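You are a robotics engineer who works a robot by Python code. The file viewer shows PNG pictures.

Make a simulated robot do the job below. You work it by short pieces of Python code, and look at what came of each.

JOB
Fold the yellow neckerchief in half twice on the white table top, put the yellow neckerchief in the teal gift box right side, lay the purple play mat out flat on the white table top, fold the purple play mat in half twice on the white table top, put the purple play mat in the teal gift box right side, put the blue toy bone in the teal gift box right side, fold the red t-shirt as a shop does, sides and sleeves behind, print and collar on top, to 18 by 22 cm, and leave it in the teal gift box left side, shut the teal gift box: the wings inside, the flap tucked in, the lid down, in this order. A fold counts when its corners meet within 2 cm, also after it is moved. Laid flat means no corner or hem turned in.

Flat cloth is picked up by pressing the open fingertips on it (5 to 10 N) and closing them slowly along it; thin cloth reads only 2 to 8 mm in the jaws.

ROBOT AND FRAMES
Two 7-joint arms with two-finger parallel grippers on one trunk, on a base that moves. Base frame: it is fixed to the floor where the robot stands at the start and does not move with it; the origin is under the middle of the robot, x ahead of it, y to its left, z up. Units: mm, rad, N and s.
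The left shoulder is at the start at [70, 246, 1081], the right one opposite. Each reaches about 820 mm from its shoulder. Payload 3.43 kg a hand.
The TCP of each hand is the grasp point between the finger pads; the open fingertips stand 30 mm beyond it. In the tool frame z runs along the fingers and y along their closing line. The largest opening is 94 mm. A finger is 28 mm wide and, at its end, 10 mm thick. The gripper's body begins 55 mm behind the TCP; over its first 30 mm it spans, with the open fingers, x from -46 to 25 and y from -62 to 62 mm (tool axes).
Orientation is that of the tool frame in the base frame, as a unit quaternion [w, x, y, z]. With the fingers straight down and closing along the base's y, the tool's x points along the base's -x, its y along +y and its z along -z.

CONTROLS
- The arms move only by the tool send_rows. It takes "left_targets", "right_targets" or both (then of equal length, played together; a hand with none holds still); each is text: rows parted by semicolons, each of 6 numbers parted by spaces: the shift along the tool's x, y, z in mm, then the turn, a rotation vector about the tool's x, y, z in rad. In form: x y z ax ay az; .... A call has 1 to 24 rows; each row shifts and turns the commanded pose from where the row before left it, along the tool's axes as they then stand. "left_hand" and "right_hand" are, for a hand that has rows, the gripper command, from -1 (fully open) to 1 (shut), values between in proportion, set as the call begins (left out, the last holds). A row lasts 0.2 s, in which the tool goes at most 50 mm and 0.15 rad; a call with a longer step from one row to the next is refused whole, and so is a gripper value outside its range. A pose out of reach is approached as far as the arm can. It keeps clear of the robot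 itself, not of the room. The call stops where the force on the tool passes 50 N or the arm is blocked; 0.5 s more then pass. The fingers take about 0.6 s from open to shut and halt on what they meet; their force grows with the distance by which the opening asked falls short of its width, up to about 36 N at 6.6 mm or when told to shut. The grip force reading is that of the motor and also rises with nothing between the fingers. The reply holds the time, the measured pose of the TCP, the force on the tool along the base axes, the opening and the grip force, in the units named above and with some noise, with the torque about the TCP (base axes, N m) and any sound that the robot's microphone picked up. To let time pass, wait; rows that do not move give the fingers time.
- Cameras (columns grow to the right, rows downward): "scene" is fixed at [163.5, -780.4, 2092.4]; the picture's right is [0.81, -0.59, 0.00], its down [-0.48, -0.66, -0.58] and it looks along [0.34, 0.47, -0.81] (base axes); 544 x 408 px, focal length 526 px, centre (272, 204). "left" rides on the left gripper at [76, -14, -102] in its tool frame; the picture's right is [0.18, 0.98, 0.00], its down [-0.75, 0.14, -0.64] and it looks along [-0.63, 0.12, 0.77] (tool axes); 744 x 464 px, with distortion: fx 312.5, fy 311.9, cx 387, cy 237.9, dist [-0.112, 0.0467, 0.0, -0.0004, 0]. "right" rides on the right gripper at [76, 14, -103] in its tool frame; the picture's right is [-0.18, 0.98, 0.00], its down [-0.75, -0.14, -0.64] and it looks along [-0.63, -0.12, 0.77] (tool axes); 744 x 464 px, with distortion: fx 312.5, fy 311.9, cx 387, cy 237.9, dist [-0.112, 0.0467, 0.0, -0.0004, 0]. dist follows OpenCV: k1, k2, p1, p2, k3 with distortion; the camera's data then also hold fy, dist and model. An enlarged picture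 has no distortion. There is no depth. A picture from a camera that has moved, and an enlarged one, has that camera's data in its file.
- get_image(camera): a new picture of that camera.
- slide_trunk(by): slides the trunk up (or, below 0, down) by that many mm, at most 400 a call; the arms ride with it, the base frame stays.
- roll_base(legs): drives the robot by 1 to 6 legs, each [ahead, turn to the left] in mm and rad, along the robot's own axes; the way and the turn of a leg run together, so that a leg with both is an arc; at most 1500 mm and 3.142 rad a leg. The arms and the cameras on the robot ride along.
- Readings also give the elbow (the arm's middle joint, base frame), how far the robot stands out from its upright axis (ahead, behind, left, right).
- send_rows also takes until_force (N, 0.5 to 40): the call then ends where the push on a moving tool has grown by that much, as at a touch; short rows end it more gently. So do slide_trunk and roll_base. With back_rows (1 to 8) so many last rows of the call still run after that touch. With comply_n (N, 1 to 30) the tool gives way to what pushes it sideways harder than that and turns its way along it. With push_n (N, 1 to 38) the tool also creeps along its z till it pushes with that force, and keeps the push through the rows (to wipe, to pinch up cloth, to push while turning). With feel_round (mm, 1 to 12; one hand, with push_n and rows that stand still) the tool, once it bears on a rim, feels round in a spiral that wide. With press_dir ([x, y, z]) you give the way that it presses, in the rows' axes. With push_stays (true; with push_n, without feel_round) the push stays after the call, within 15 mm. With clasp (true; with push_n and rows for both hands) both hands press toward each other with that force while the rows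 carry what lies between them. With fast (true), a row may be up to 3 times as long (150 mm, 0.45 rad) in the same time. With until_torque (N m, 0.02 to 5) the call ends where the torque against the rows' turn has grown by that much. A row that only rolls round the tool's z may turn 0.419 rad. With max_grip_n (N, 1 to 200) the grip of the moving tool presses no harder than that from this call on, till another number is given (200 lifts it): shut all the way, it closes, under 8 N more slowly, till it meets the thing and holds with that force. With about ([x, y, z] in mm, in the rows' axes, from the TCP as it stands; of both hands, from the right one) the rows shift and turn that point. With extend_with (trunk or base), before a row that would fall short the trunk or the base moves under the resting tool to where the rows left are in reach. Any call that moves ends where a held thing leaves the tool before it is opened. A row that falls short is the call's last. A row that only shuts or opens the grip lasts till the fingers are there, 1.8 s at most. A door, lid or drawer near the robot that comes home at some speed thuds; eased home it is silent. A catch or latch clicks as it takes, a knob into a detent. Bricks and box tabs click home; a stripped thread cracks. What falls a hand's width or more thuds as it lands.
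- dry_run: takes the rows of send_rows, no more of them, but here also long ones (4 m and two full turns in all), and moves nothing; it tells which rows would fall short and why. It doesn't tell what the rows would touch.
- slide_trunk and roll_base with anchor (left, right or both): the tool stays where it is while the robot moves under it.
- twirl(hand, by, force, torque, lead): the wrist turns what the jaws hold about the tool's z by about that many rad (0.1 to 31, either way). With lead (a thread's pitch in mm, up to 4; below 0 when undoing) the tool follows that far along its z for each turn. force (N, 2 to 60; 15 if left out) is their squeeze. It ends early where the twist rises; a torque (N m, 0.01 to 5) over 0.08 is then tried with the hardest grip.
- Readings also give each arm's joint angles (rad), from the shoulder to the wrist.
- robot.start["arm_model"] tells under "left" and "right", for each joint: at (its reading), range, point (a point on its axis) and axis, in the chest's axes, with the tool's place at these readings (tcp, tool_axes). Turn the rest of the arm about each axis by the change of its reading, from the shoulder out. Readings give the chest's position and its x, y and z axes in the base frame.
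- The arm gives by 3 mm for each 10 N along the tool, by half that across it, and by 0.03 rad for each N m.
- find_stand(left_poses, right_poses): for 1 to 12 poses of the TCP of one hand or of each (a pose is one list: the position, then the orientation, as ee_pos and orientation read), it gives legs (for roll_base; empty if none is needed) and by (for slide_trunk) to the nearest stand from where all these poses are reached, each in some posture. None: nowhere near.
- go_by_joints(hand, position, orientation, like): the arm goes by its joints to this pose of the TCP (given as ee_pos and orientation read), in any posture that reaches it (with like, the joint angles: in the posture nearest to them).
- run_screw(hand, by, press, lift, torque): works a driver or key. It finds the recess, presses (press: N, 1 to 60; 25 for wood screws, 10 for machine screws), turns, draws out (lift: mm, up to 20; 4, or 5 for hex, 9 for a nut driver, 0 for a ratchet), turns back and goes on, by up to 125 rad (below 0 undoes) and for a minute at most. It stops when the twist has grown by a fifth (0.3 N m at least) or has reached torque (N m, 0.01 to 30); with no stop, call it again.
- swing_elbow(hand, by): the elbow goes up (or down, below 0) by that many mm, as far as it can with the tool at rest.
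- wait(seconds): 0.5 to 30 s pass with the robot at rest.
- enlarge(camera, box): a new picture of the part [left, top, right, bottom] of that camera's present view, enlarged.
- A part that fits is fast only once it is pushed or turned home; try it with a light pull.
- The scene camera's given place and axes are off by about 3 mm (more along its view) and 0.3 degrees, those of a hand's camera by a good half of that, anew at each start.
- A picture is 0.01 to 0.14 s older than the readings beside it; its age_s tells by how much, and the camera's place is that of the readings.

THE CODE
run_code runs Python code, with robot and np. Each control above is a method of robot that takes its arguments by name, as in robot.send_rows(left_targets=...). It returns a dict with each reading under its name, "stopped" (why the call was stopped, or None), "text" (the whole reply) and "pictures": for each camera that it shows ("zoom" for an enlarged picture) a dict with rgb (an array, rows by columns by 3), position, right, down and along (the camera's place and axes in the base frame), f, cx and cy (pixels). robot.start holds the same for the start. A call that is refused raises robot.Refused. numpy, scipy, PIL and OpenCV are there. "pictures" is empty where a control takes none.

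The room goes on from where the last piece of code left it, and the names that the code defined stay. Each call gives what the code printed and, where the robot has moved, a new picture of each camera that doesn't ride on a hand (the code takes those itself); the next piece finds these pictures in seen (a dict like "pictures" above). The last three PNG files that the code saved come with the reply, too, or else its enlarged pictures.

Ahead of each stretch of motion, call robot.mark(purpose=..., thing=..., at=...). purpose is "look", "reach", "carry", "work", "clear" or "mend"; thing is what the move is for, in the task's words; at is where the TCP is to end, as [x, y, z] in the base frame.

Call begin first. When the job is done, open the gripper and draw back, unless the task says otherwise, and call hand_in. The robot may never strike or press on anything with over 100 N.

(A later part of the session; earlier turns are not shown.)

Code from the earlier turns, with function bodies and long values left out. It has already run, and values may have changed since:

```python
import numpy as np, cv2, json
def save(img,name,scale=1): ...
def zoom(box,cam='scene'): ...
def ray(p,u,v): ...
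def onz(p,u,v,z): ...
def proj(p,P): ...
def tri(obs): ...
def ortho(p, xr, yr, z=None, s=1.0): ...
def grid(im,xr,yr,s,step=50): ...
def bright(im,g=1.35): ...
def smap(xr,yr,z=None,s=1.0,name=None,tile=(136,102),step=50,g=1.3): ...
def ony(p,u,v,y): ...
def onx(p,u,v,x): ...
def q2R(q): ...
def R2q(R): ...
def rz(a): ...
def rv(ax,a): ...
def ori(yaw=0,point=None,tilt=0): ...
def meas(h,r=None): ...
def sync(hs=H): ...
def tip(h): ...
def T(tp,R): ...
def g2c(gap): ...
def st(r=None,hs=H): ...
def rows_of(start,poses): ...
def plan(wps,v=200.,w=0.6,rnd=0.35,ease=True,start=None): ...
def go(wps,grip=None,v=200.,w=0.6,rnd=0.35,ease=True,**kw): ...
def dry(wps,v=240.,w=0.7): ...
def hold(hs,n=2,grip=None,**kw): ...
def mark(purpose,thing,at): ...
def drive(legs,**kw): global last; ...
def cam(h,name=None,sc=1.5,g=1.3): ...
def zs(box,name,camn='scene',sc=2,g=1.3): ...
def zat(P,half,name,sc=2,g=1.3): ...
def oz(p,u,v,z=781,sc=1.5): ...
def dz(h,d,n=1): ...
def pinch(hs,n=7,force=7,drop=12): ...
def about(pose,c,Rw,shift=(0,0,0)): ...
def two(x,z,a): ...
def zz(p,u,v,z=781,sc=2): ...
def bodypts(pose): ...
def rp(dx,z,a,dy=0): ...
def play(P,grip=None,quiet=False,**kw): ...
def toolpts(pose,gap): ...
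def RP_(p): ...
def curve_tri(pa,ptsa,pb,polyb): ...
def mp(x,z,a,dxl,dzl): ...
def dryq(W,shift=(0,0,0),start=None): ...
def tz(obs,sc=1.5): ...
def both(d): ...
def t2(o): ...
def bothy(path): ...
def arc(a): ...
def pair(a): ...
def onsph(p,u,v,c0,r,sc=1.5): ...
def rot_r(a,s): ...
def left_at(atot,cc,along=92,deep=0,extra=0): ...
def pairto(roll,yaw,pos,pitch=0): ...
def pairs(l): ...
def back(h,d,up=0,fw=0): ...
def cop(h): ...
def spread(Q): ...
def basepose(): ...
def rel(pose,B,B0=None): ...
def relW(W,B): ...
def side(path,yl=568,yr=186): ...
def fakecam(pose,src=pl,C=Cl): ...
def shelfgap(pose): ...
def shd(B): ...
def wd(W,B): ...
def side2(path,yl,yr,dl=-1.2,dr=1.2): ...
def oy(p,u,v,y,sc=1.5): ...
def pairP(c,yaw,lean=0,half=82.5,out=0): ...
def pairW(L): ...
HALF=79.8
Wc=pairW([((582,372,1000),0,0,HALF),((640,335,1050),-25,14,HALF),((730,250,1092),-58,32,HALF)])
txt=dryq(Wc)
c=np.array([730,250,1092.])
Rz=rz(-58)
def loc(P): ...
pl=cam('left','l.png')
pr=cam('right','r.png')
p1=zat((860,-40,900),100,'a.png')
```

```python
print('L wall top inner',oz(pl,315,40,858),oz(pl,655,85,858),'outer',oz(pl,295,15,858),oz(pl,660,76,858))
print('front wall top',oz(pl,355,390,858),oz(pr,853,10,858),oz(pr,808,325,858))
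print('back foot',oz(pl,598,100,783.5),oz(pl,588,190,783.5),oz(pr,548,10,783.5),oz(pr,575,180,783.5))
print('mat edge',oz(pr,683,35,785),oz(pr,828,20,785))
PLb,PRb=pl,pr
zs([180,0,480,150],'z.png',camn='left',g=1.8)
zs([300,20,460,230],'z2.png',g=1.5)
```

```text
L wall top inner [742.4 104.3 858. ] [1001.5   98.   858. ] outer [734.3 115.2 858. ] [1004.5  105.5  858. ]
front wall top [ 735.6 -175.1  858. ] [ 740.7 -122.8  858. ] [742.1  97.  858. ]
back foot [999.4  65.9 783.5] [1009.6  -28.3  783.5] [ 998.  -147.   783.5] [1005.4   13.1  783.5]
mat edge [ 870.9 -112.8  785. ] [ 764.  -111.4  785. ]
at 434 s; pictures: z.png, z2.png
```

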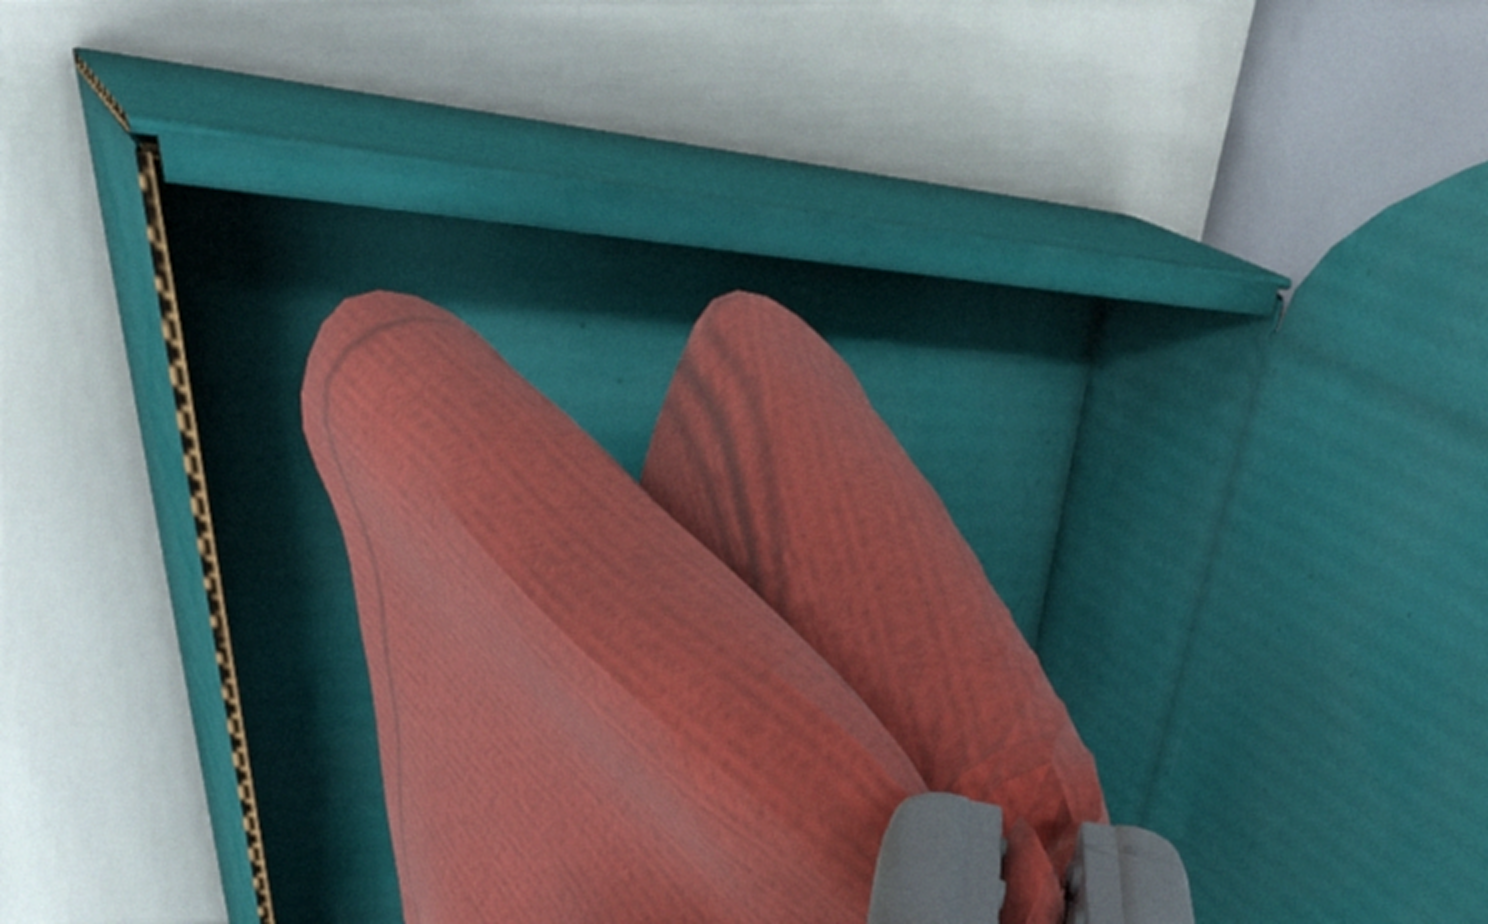

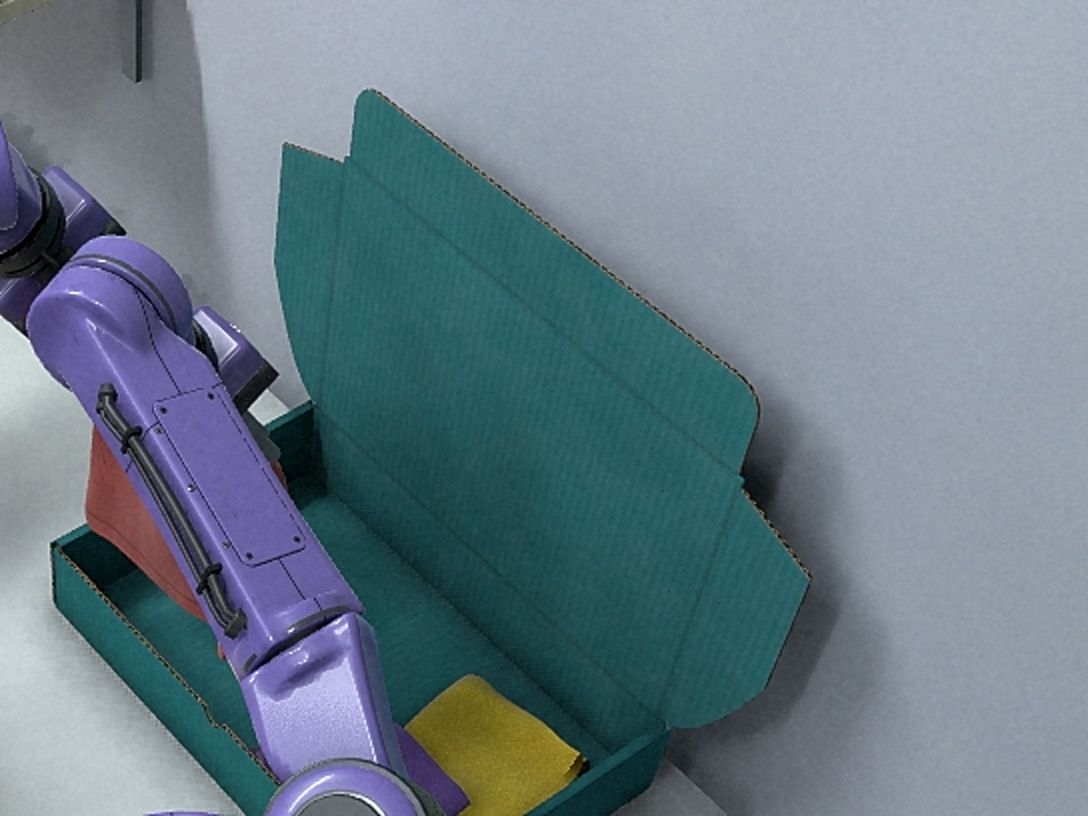

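```python
print('inner top edge',oz(pl,319.5,55.5,858),oz(pl,656,95,858),'outer top',oz(pl,310,40,858))
zL=zoom([300,20,460,230])
print(zL['rgb'].shape, zL['f'],zL['cx'],zL['cy'])
for nm,a,b in (('wingL top outer',(986,72),(286,144)),('wingL mid outer',(793,27),(274,262)),('lid corner L',(951,231),(349,157)),('hinge L',(660,82),(313,402))):
    print(nm,t2([(pl,*a,1.5),(zL,*b,2)]))
```

```text
inner top edge [743.7  96.7 858. ] [1005.5   90.2  858. ] outer top [739.8 104.1 858. ]
(408, 544, 3) 1021.5 62.2 357.5
wingL top outer (array([1000.2,  162.2, 1090.3]), [1.3, 1.3])
wingL mid outer (array([995.9, 161.1, 977.2]), [0.8, 0.8])
lid corner L (array([1002.4,   94.6, 1120.3]), [2.0, 2.0])
hinge L (array([998.9, 102.2, 866.5]), [0.3, 0.3])
at 434 s; pictures: 874_zoom.png
```

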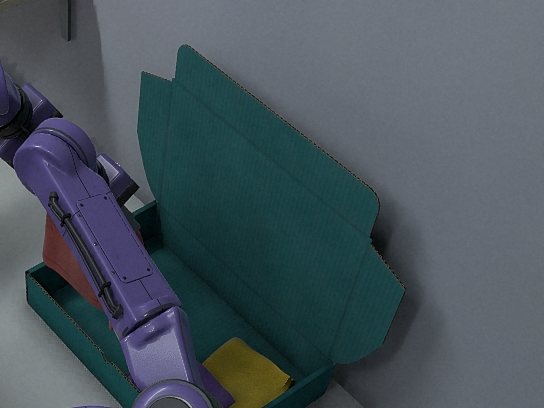

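```python
YC=-8; HALF=80
def bx(path): return pairW([((x,YC,z),-90,l,HALF) for x,z,l in path])
mark('carry','red t-shirt',[962,YC,990])
W=bx([(915,1075,36),(962,1020,38),(963,990,38)])
txt=dryq(W); print(txt)
if 'every row' in txt:
    go(W,v=[130,100,60])
    pl=cam('left','l.png',g=1.6); pr=cam('right','r.png',g=1.8)
    p1=zat((930,0,850),70,'a.png',g=1.5)
```

```text
every row is in reach
t 437.5 stopped None base [317.9, 28.8, 0.004]
  left tip [962.6  71.5 989.9] z [0.61, -0.0, -0.79] F [-1.1, -0.6, 1.8] gap 6.2 gf 27.9 dcmd [0.2 0.4 0. ] elb [652.0, 358.0, 1174.0]
  right tip [963.2 -88.1 989.6] z [0.61, -0.0, -0.79] F [-0.8, 1.7, 1.1] gap 6.5 gf 32.9 dcmd [-0.3  0.1  0.3] elb [642.0, -358.0, 1088.0]
at 439 s; pictures: scene, l.png, r.png, a.png
```

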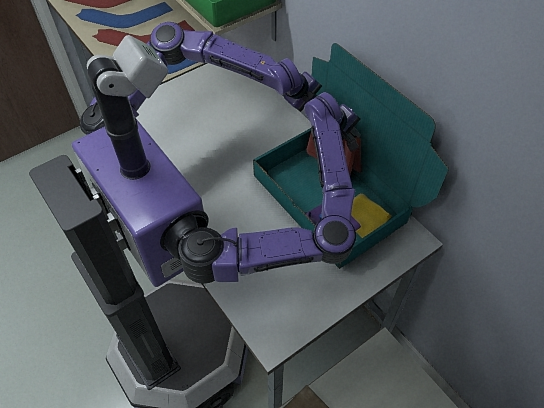

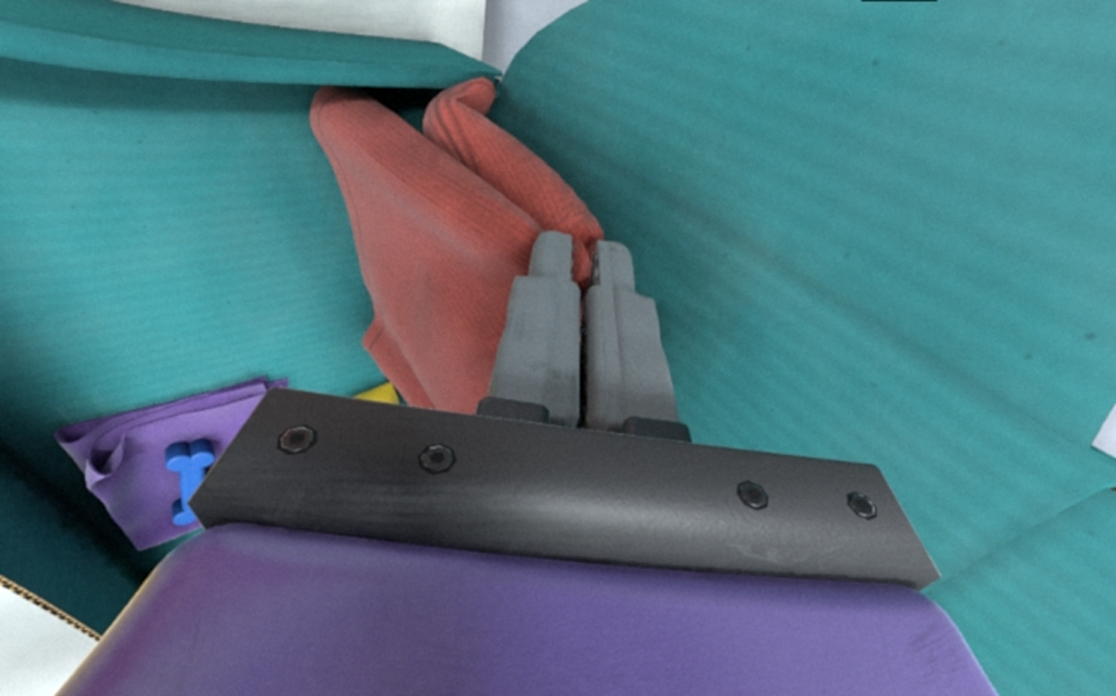

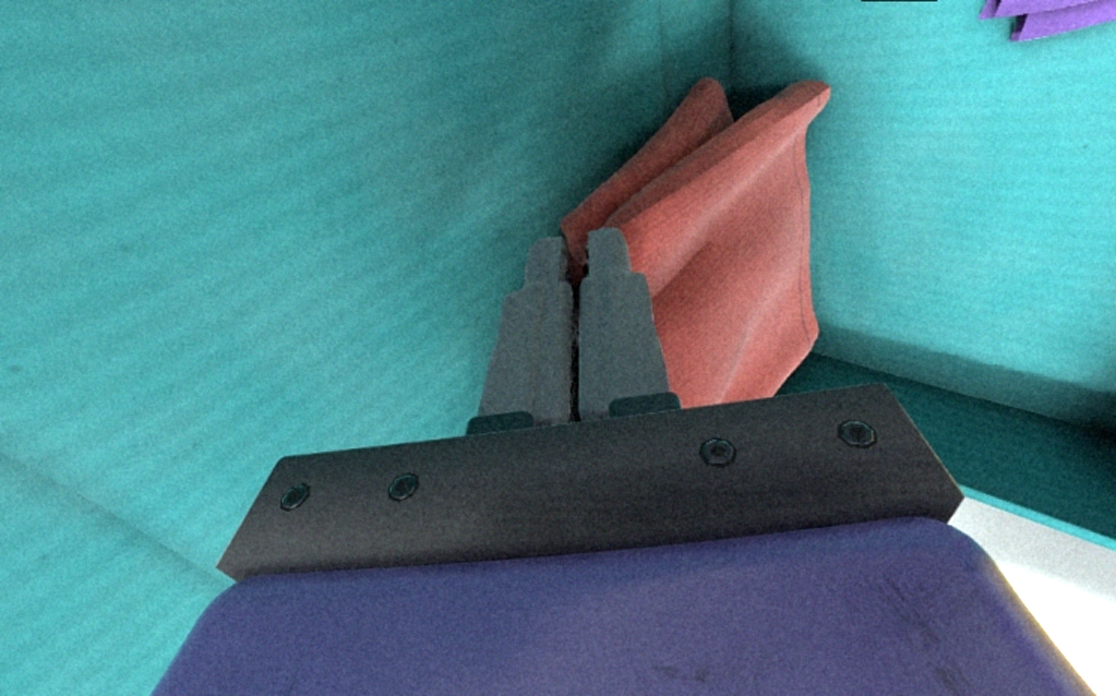

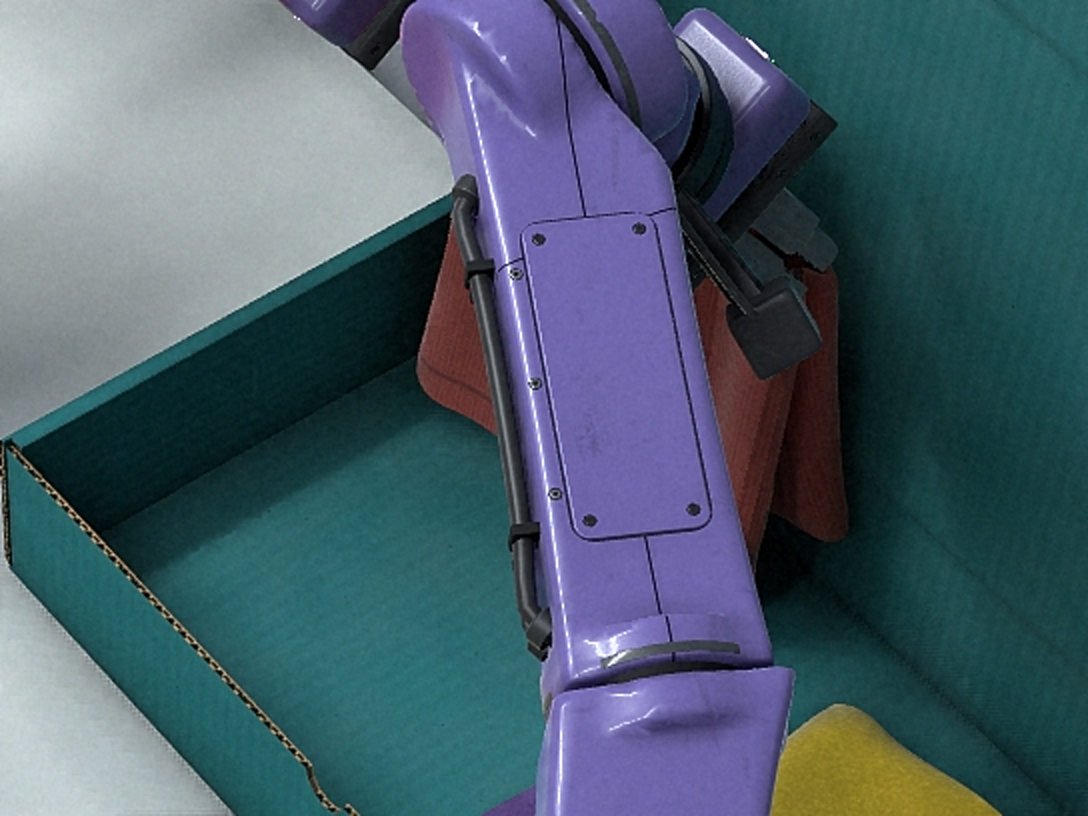

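```python
zs([190,20,390,170],'z.png',camn='left',g=1.8)
for z in (795,): print('hemL',oz(pl,318,105,z),'hemR',oz(pr,828,90,z),oz(pl,364,344,z),'hem mid',oz(pr,808,200,z))
print('shR',t2([(pr,708,80,1.5),(p1,845,535,2)]),'hemL',t2([(pl,312,118,1.5),(p1,420,380,2)]))
print('caught',oz(pl,485,82,858))
```

```text
hemL [931.6  73.9 795. ] hemR [941.6 -98.1 795. ] [940.  -94.8 795. ] hem mid [946.3 -35.2 795. ]
shR (array([ 988.1, -114.8,  842.4]), [0.2, 0.2]) hemL (array([924.5,  71.1, 807. ]), [0.9, 0.9])
caught [996. 101. 858.]
at 439 s; pictures: z.png
```

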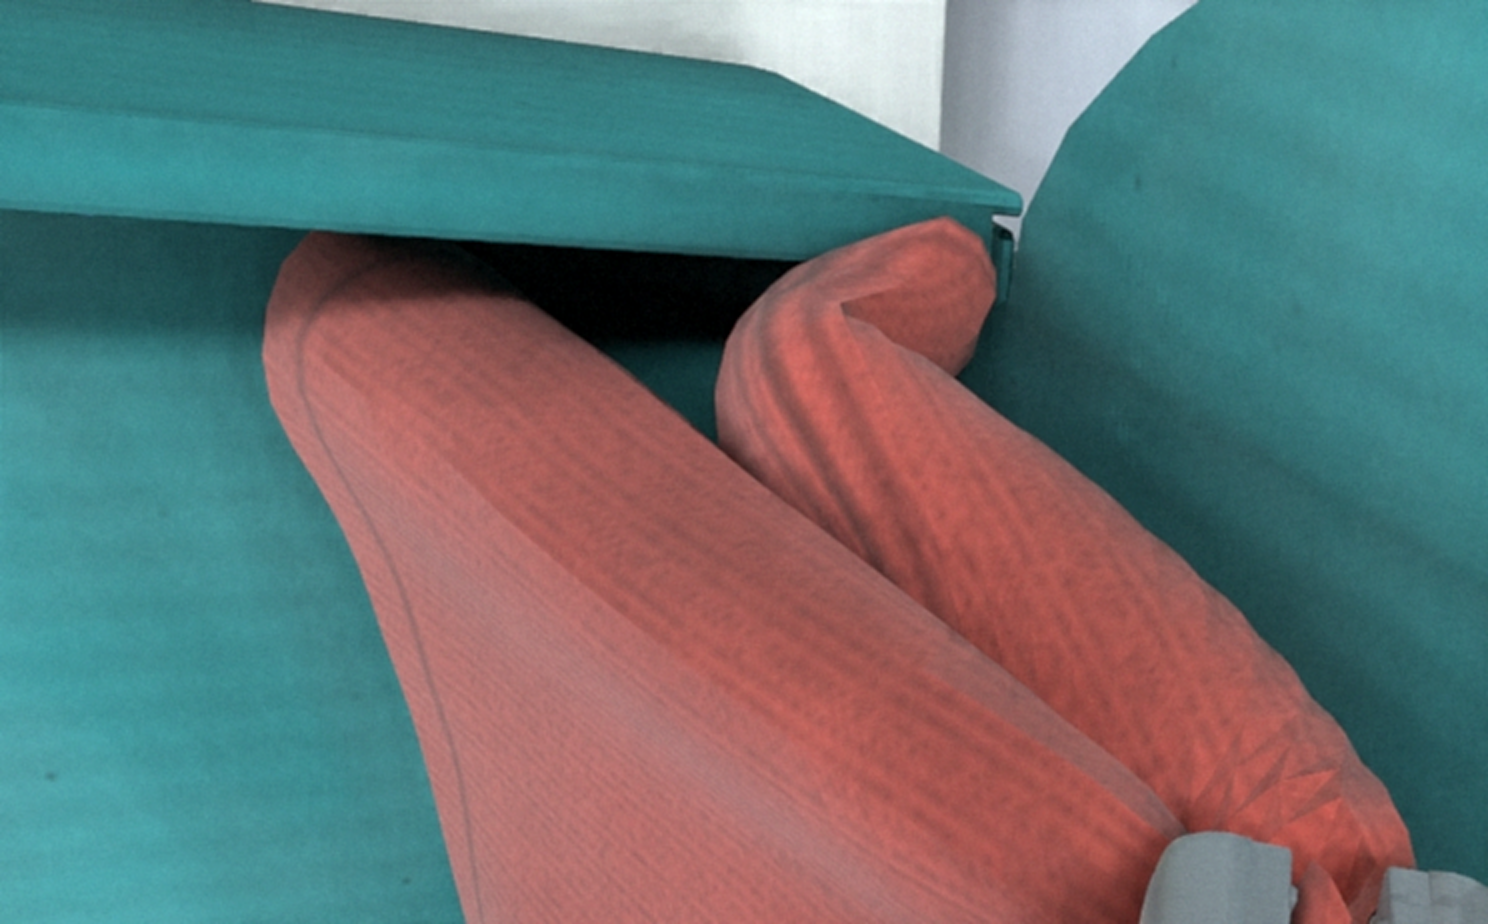

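```python
def bx2(path): return pairW([((x,y,z),-90,l,HALF) for x,y,z,l in path])
mark('carry','red t-shirt',[892,-13,950])
W=bx2([(958,-13,978,38),(925,-15,971,38),(892,-13,950,38)])
txt=dryq(W); print(txt)
if 'every row' in txt:
    go(W,v=60)
    pl=cam('left','l.png',g=1.6); pr=cam('right','r.png',g=1.8)
    p1=zat((930,0,850),70,'a.png',g=1.5)
```

```text
every row is in reach
t 440.8 stopped None base [317.9, 28.8, 0.004]
  left tip [891.7  67.1 949.9] z [0.61, -0.0, -0.79] F [-0.1, -0.9, 1.3] gap 6.2 gf 27.5 dcmd [ 0.1 -0.2  0. ] elb [643.0, 379.0, 1177.0]
  right tip [891.7 -93.2 949.7] z [0.61, 0.0, -0.79] F [-0.5, 2.1, 1.0] gap 6.5 gf 33.0 dcmd [0.2 0.2 0.2] elb [618.0, -395.0, 1073.0]
at 441 s; pictures: scene, l.png, r.png, a.png
```

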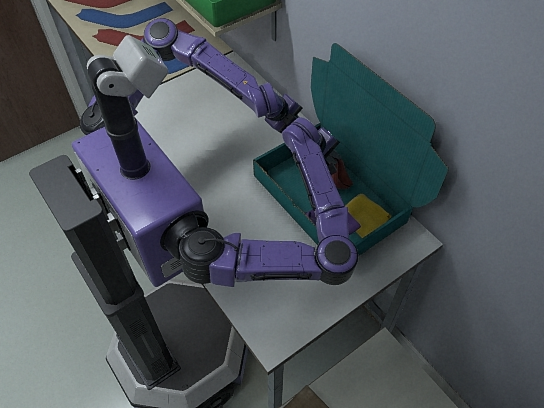

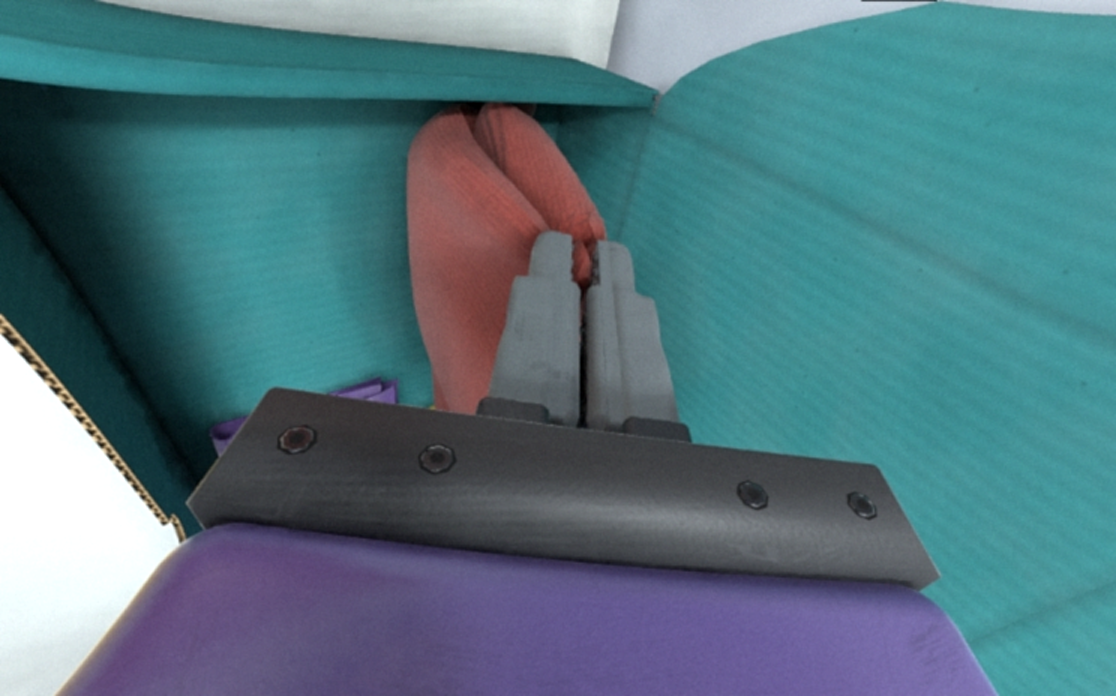

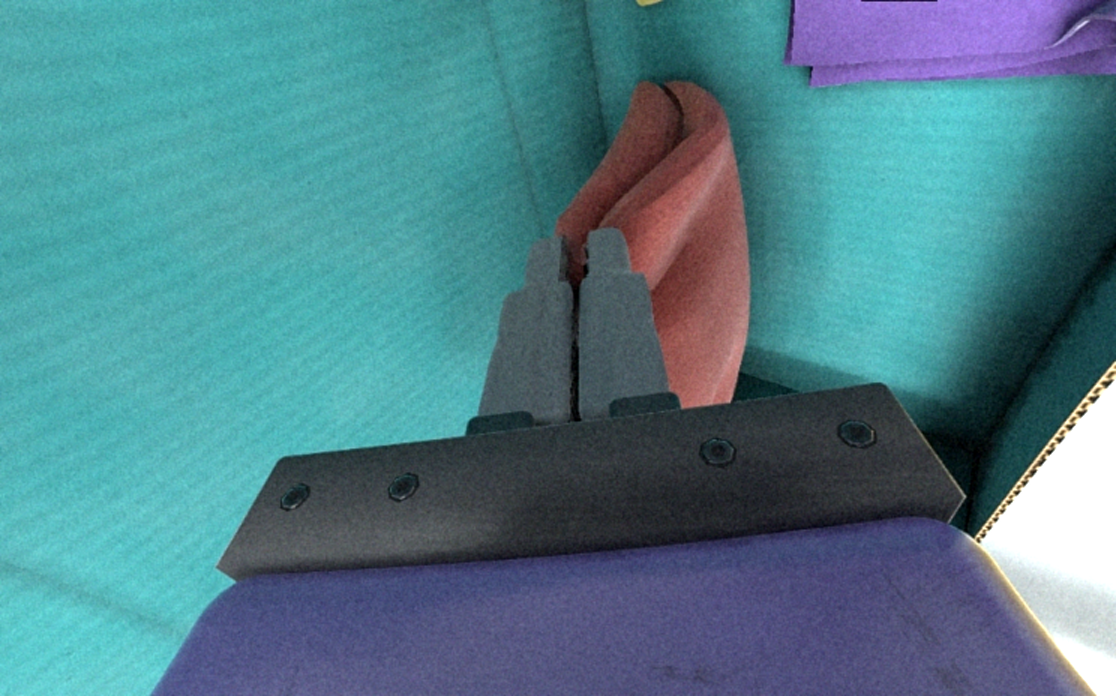

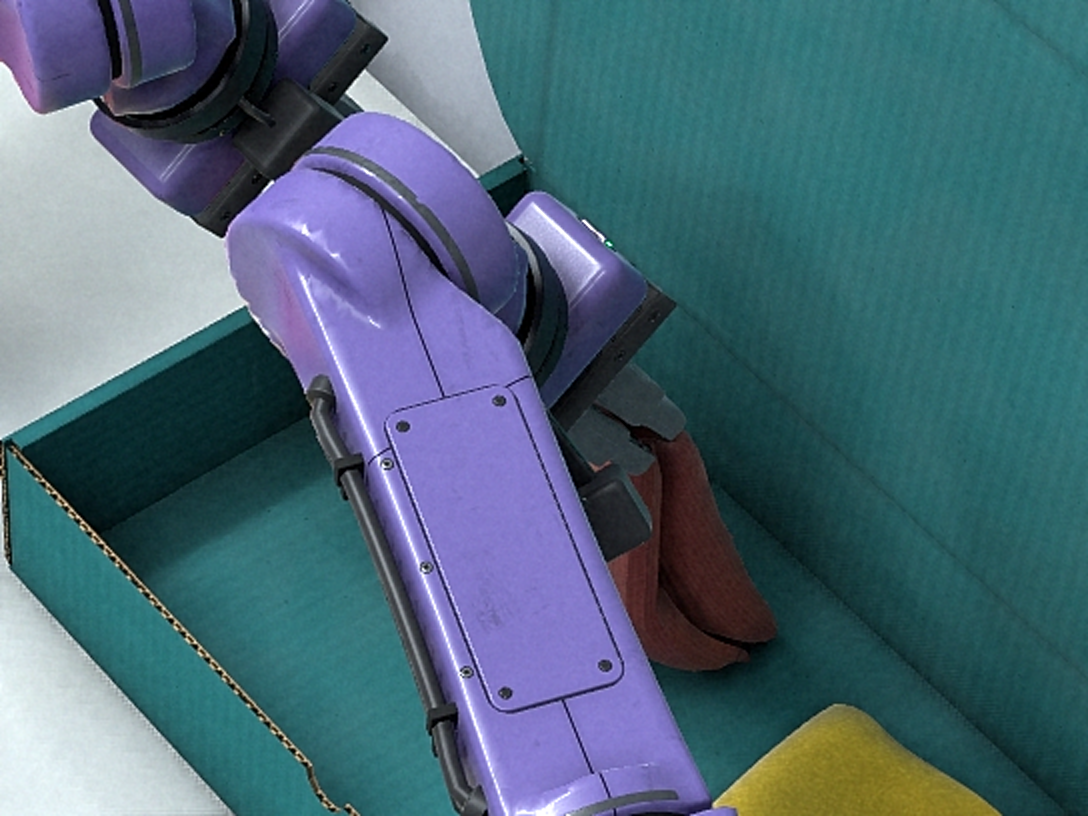

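```python
for z in (785,792): print(z,'hem toe',zz(p1,748,657,z),'shoulder',zz(p1,776,635,z+10),'heel',zz(p1,690,670,z))
print(t2([(pr,645,82,1.5),(p1,770,640,2)]), oz(pr,665,84,788), oz(pl,533,108,800))
print('back foot',zz(p1,720,485,783.5),zz(p1,1000,730,783.5))
zat((950,-95,800),25,'z.png',g=2.0)
```

```text
785 hem toe [ 951.6 -108.7  785. ] shoulder [ 962. -112.  795.] heel [ 928.3 -100.   785. ]
792 hem toe [ 947.4 -112.3  792. ] shoulder [ 957.7 -115.7  802. ] heel [ 924.2 -103.7  792. ]
(array([ 945.8, -123.2,  815.7]), [0.1, 0.1]) [ 950.5 -115.9  788. ] [967.7  80.2 800. ]
back foot [1002.6  -32.5  783.5] [1009.6 -195.   783.5]
at 441 s; pictures: z.png
```

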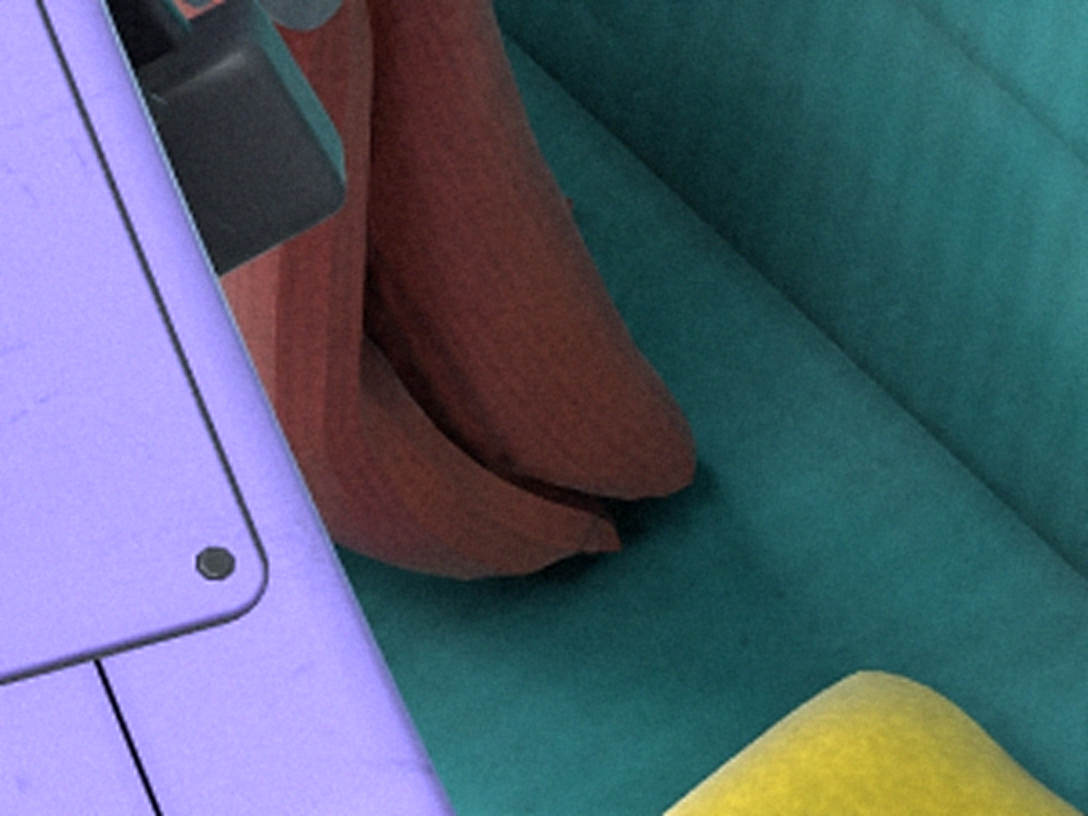

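```python
mark('carry','red t-shirt',[932,-10,938])
W=bx2([(932,-10,940,38)])
txt=dryq(W); print(txt)
if 'every row' in txt:
    go(W,v=50)
    pl=cam('left','l.png',g=1.6); pr=cam('right','r.png',g=1.8)
    p1=zat((950,-50,820),45,'a.png',g=1.8)
```

```text
every row is in reach
t 442.8 stopped None base [317.9, 28.8, 0.004]
  left tip [932.   70.3 940.1] z [0.62, 0.0, -0.79] F [-0.9, -0.4, 1.7] gap 6.2 gf 27.9 dcmd [ 0.  -0.3 -0.1] elb [652.0, 369.0, 1163.0]
  right tip [931.9 -90.3 939.5] z [0.61, -0.0, -0.79] F [-0.9, 2.3, 0.7] gap 6.5 gf 32.8 dcmd [0.  0.3 0.4] elb [630.0, -377.0, 1063.0]
at 443 s; pictures: scene, l.png, r.png, a.png
```

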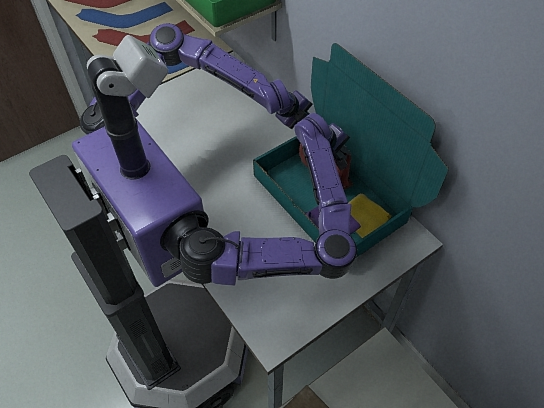

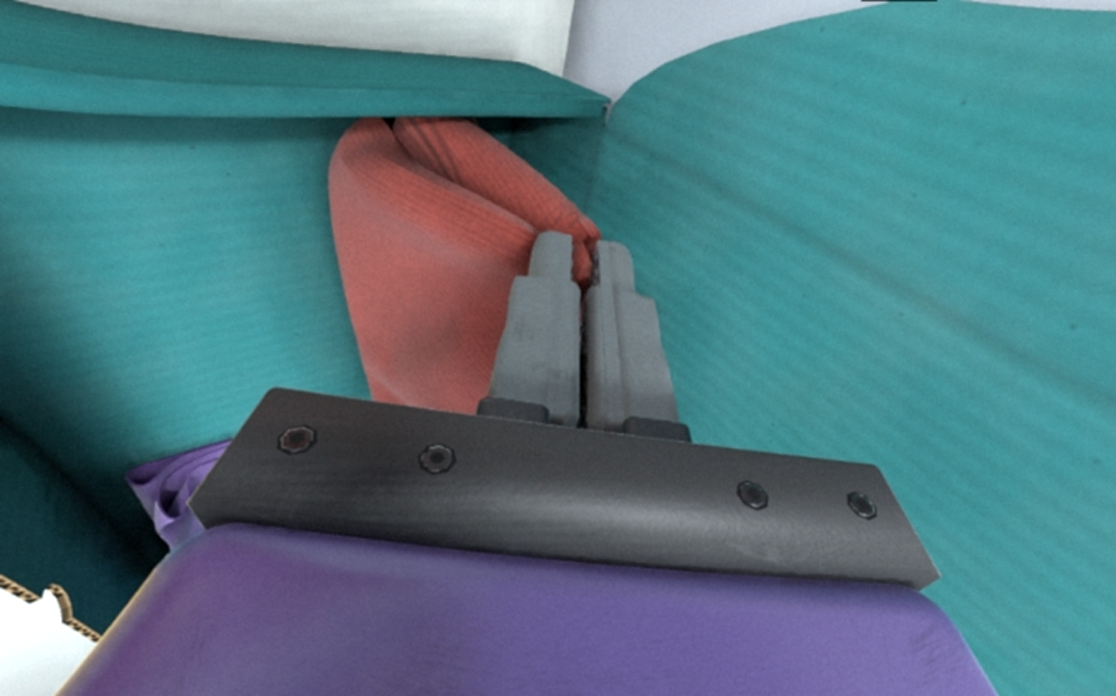

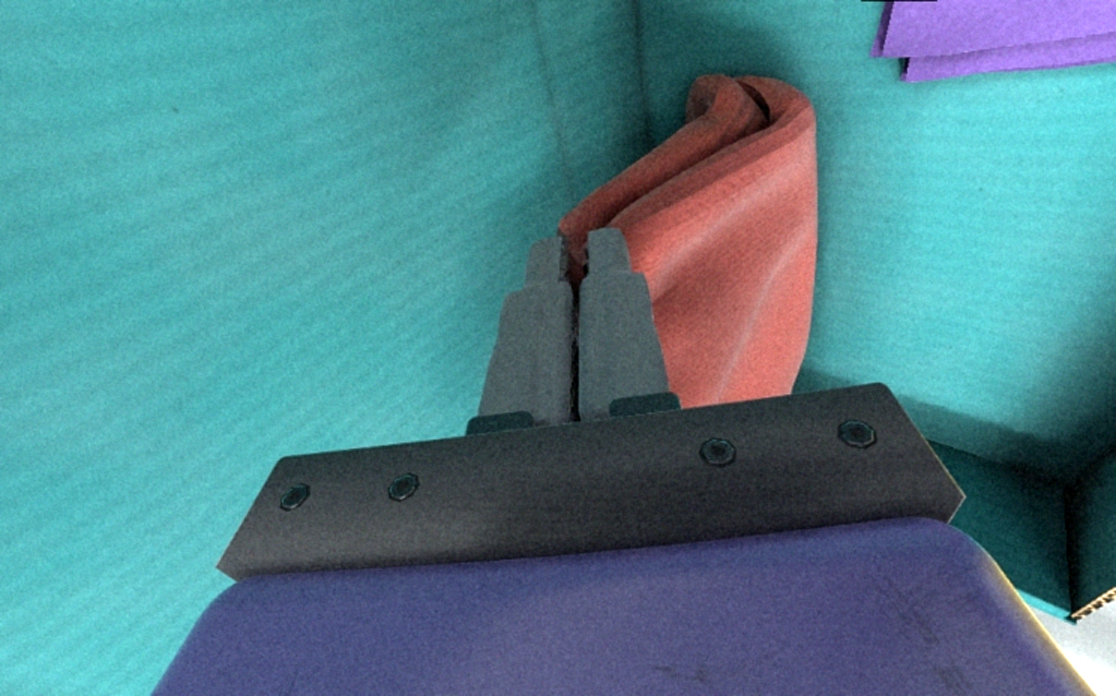

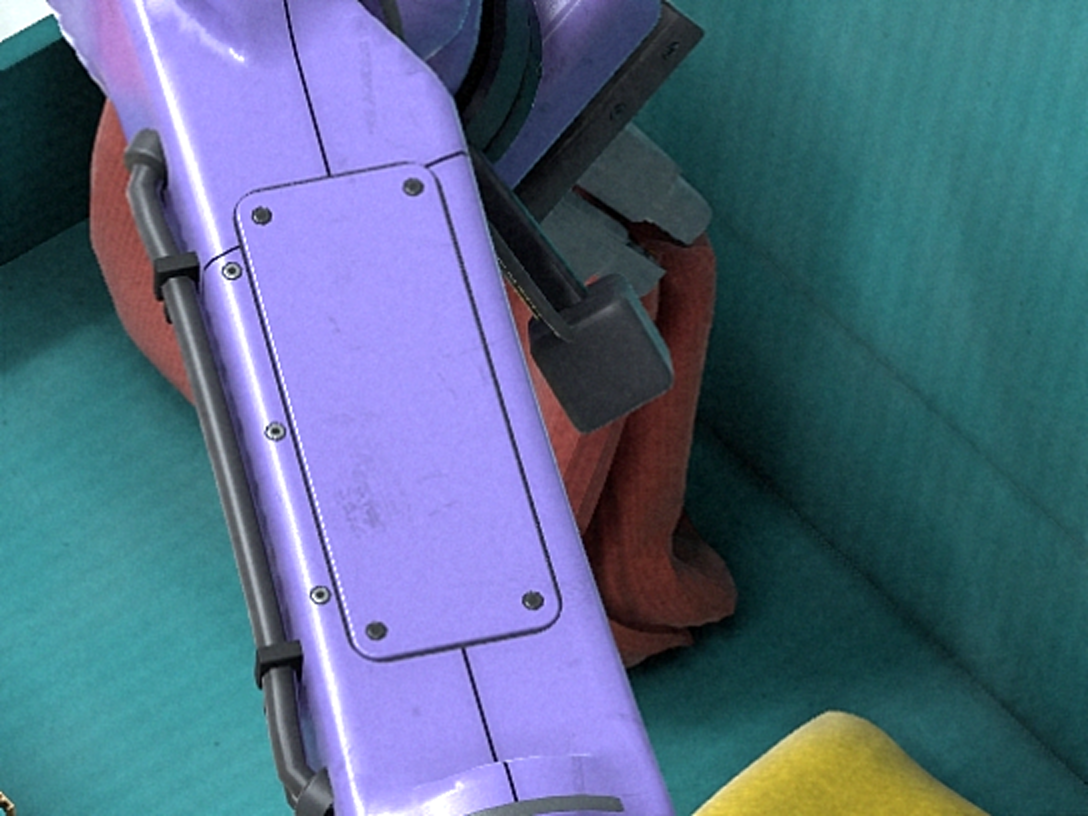

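```python
mark('carry','red t-shirt',[776,-4,853])
W=bx2([(880,-8,936,37),(822,-5,895,31),(776,-4,853,25)])
txt=dryq(W); print(txt)
P=toolpts(W['left'][-1],22); print(np.round(P[P[:,2]<865],0))
if 'every row' in txt:
    go(W,v=80)
    pl=cam('left','l.png',g=1.5); pr=cam('right','r.png',g=1.7)
    p1=zat((880,-10,820),65,'a.png',g=1.7)
```

```text
every row is in reach
[[766.  62. 848.]
 [757.  62. 844.]
 [742.  62. 862.]
 [786.  62. 858.]
 [795.  62. 862.]
 [766.  90. 848.]
 [757.  90. 844.]
 [742.  90. 862.]
 [786.  90. 858.]
 [795.  90. 862.]]
t 446.1 stopped None base [317.9, 28.8, 0.004]
  left tip [775.7  75.6 853.4] z [0.42, 0.0, -0.91] F [-0.6, -0.1, 0.7] gap 6.0 gf 34.1 dcmd [ 0.2  0.4 -0.4] elb [644.0, 392.0, 1157.0]
  right tip [776.3 -83.8 853.3] z [0.42, 0.0, -0.91] F [-0.1, 1.6, 0.4] gap 6.5 gf 33.1 dcmd [-0.3 -0.1 -0.3] elb [603.0, -410.0, 1050.0]
at 448 s; pictures: scene, l.png, r.png, a.png
```

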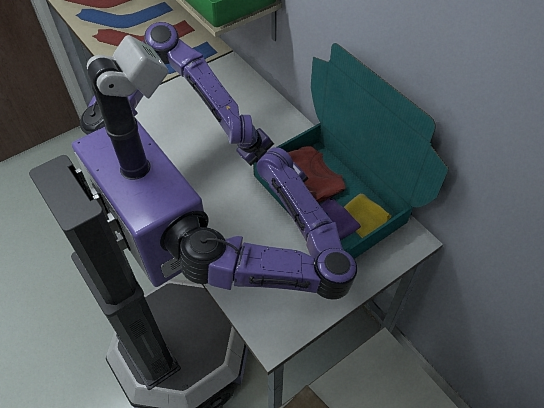

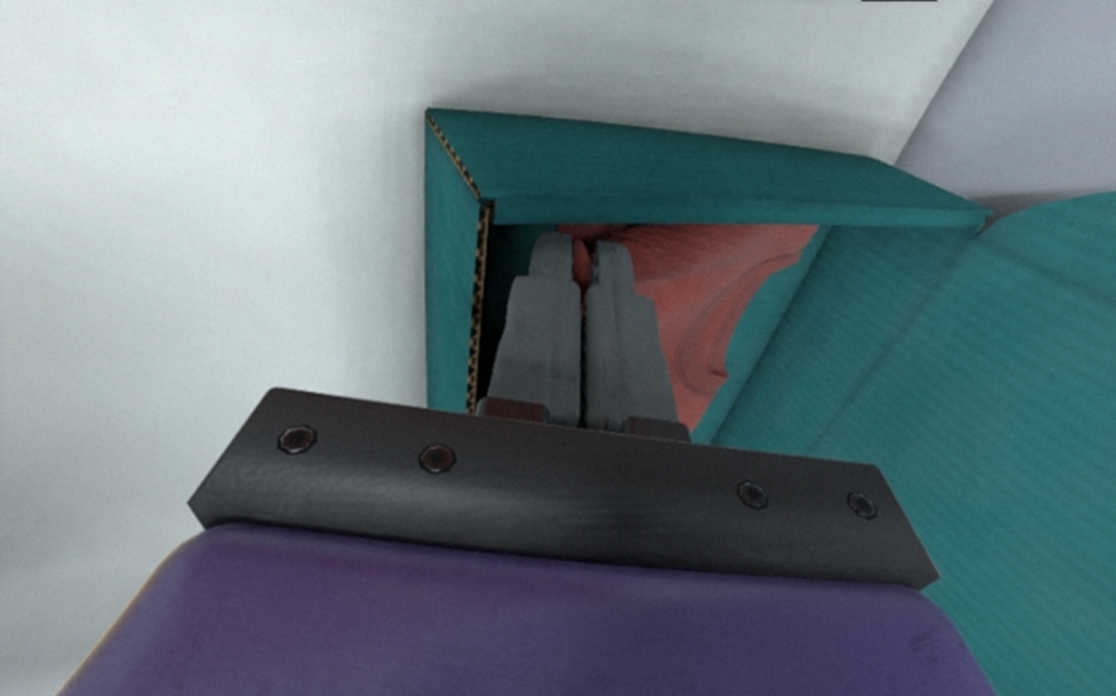

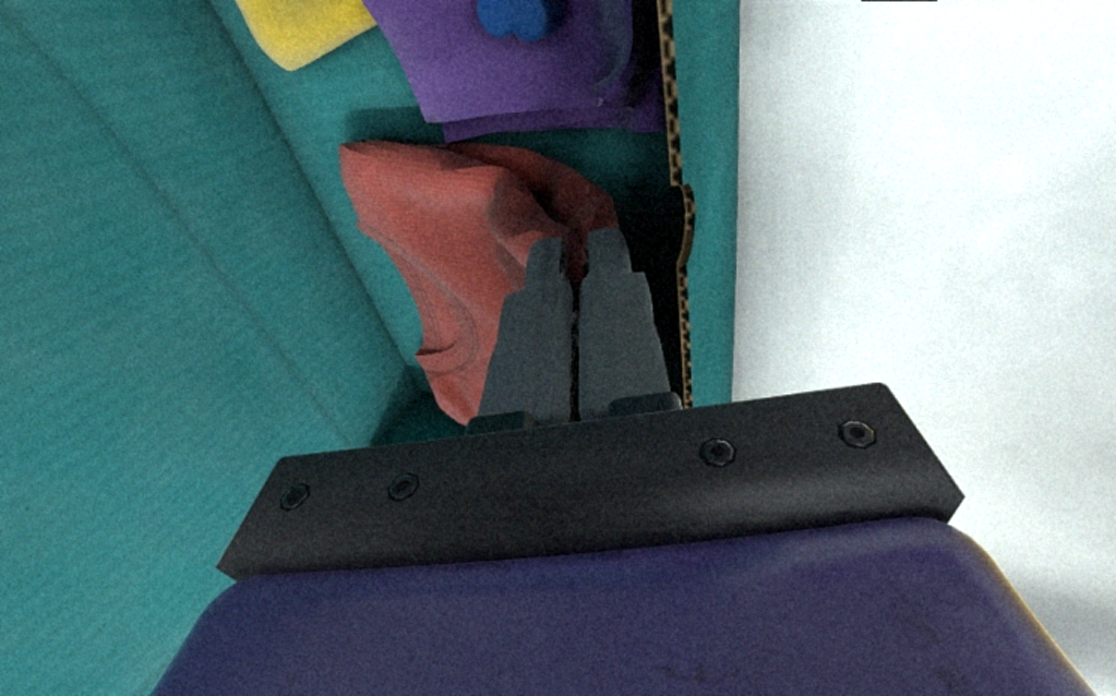

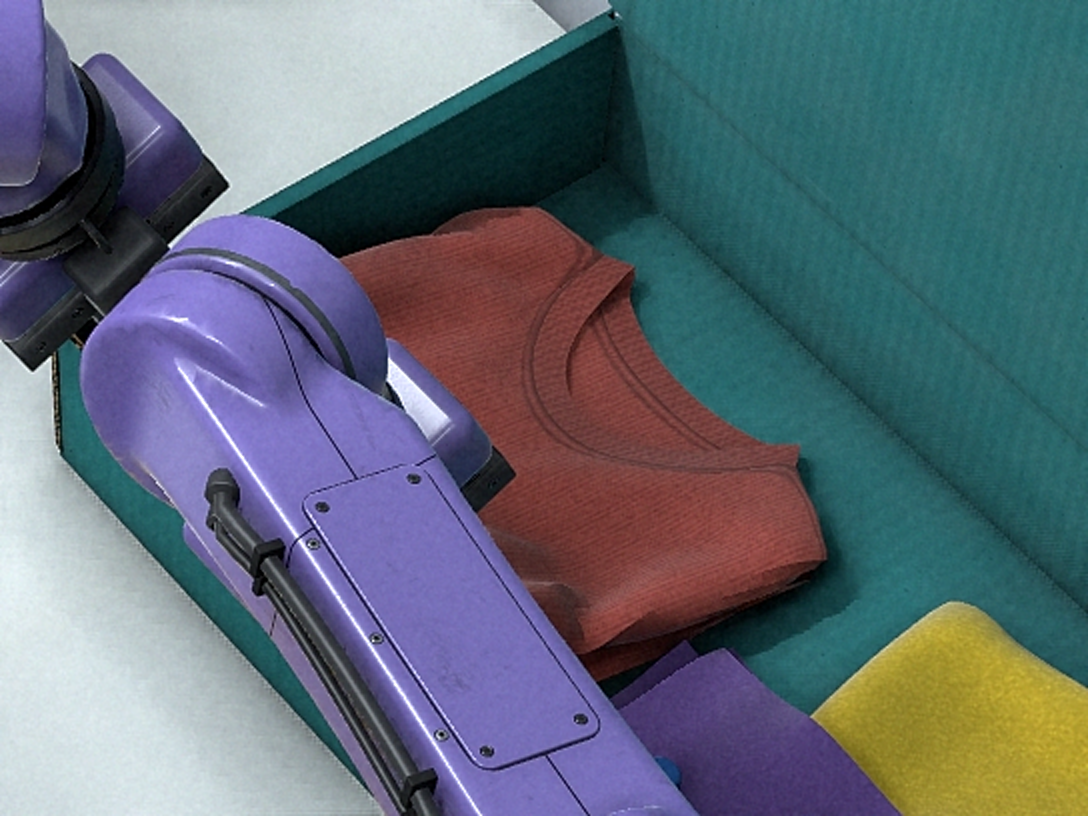

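```python
for nm,o in (('neck R',[(pr,358,222,1.5),(p1,799,446,2)]),('neck R2',[(pl,727,375,1.5),(p1,799,446,2)]),('neck L',[(pr,415,356,1.5),(p1,634,266,2)]),('neck L2',[(pl,799,260,1.5),(p1,634,266,2)]),('sh R',[(pr,341,148,1.5),(p1,826,560,2)])):
    print(nm,t2(o))
print('sh L',zz(p1,540,208,800),zz(p1,480,210,800),'hem R',zz(p1,812,578,786))
print('right edge',oz(pr,480,142,790),oz(pr,550,160,790),'mat',oz(pr,446,140,785))
zat((930,-95,800),25,'z.png',g=2.2)
zs([200,70,440,250],'z2.png',camn='right',g=2.2)
```

```text
neck R (array([959. , -68.8, 795.5]), [4.5, 4.5])
neck R2 (array([961.2, -62.7, 791.7]), [1.7, 1.7])
neck L (array([969.6,  40.9, 793.8]), [3.3, 3.3])
neck L2 (array([965.8,  41.6, 796.6]), [0.9, 0.9])
sh R (array([ 925.5, -118.7,  807.3]), [1.5, 1.5])
sh L [953.9  85.3 800. ] [934.2  98.4 800. ] hem R [ 929.3 -109.5  786. ]
right edge [ 852.  -111.4  790. ] [ 817.5 -101.4  790. ] mat [ 876.  -112.5  785. ]
at 450 s; pictures: z.png, z2.png
```

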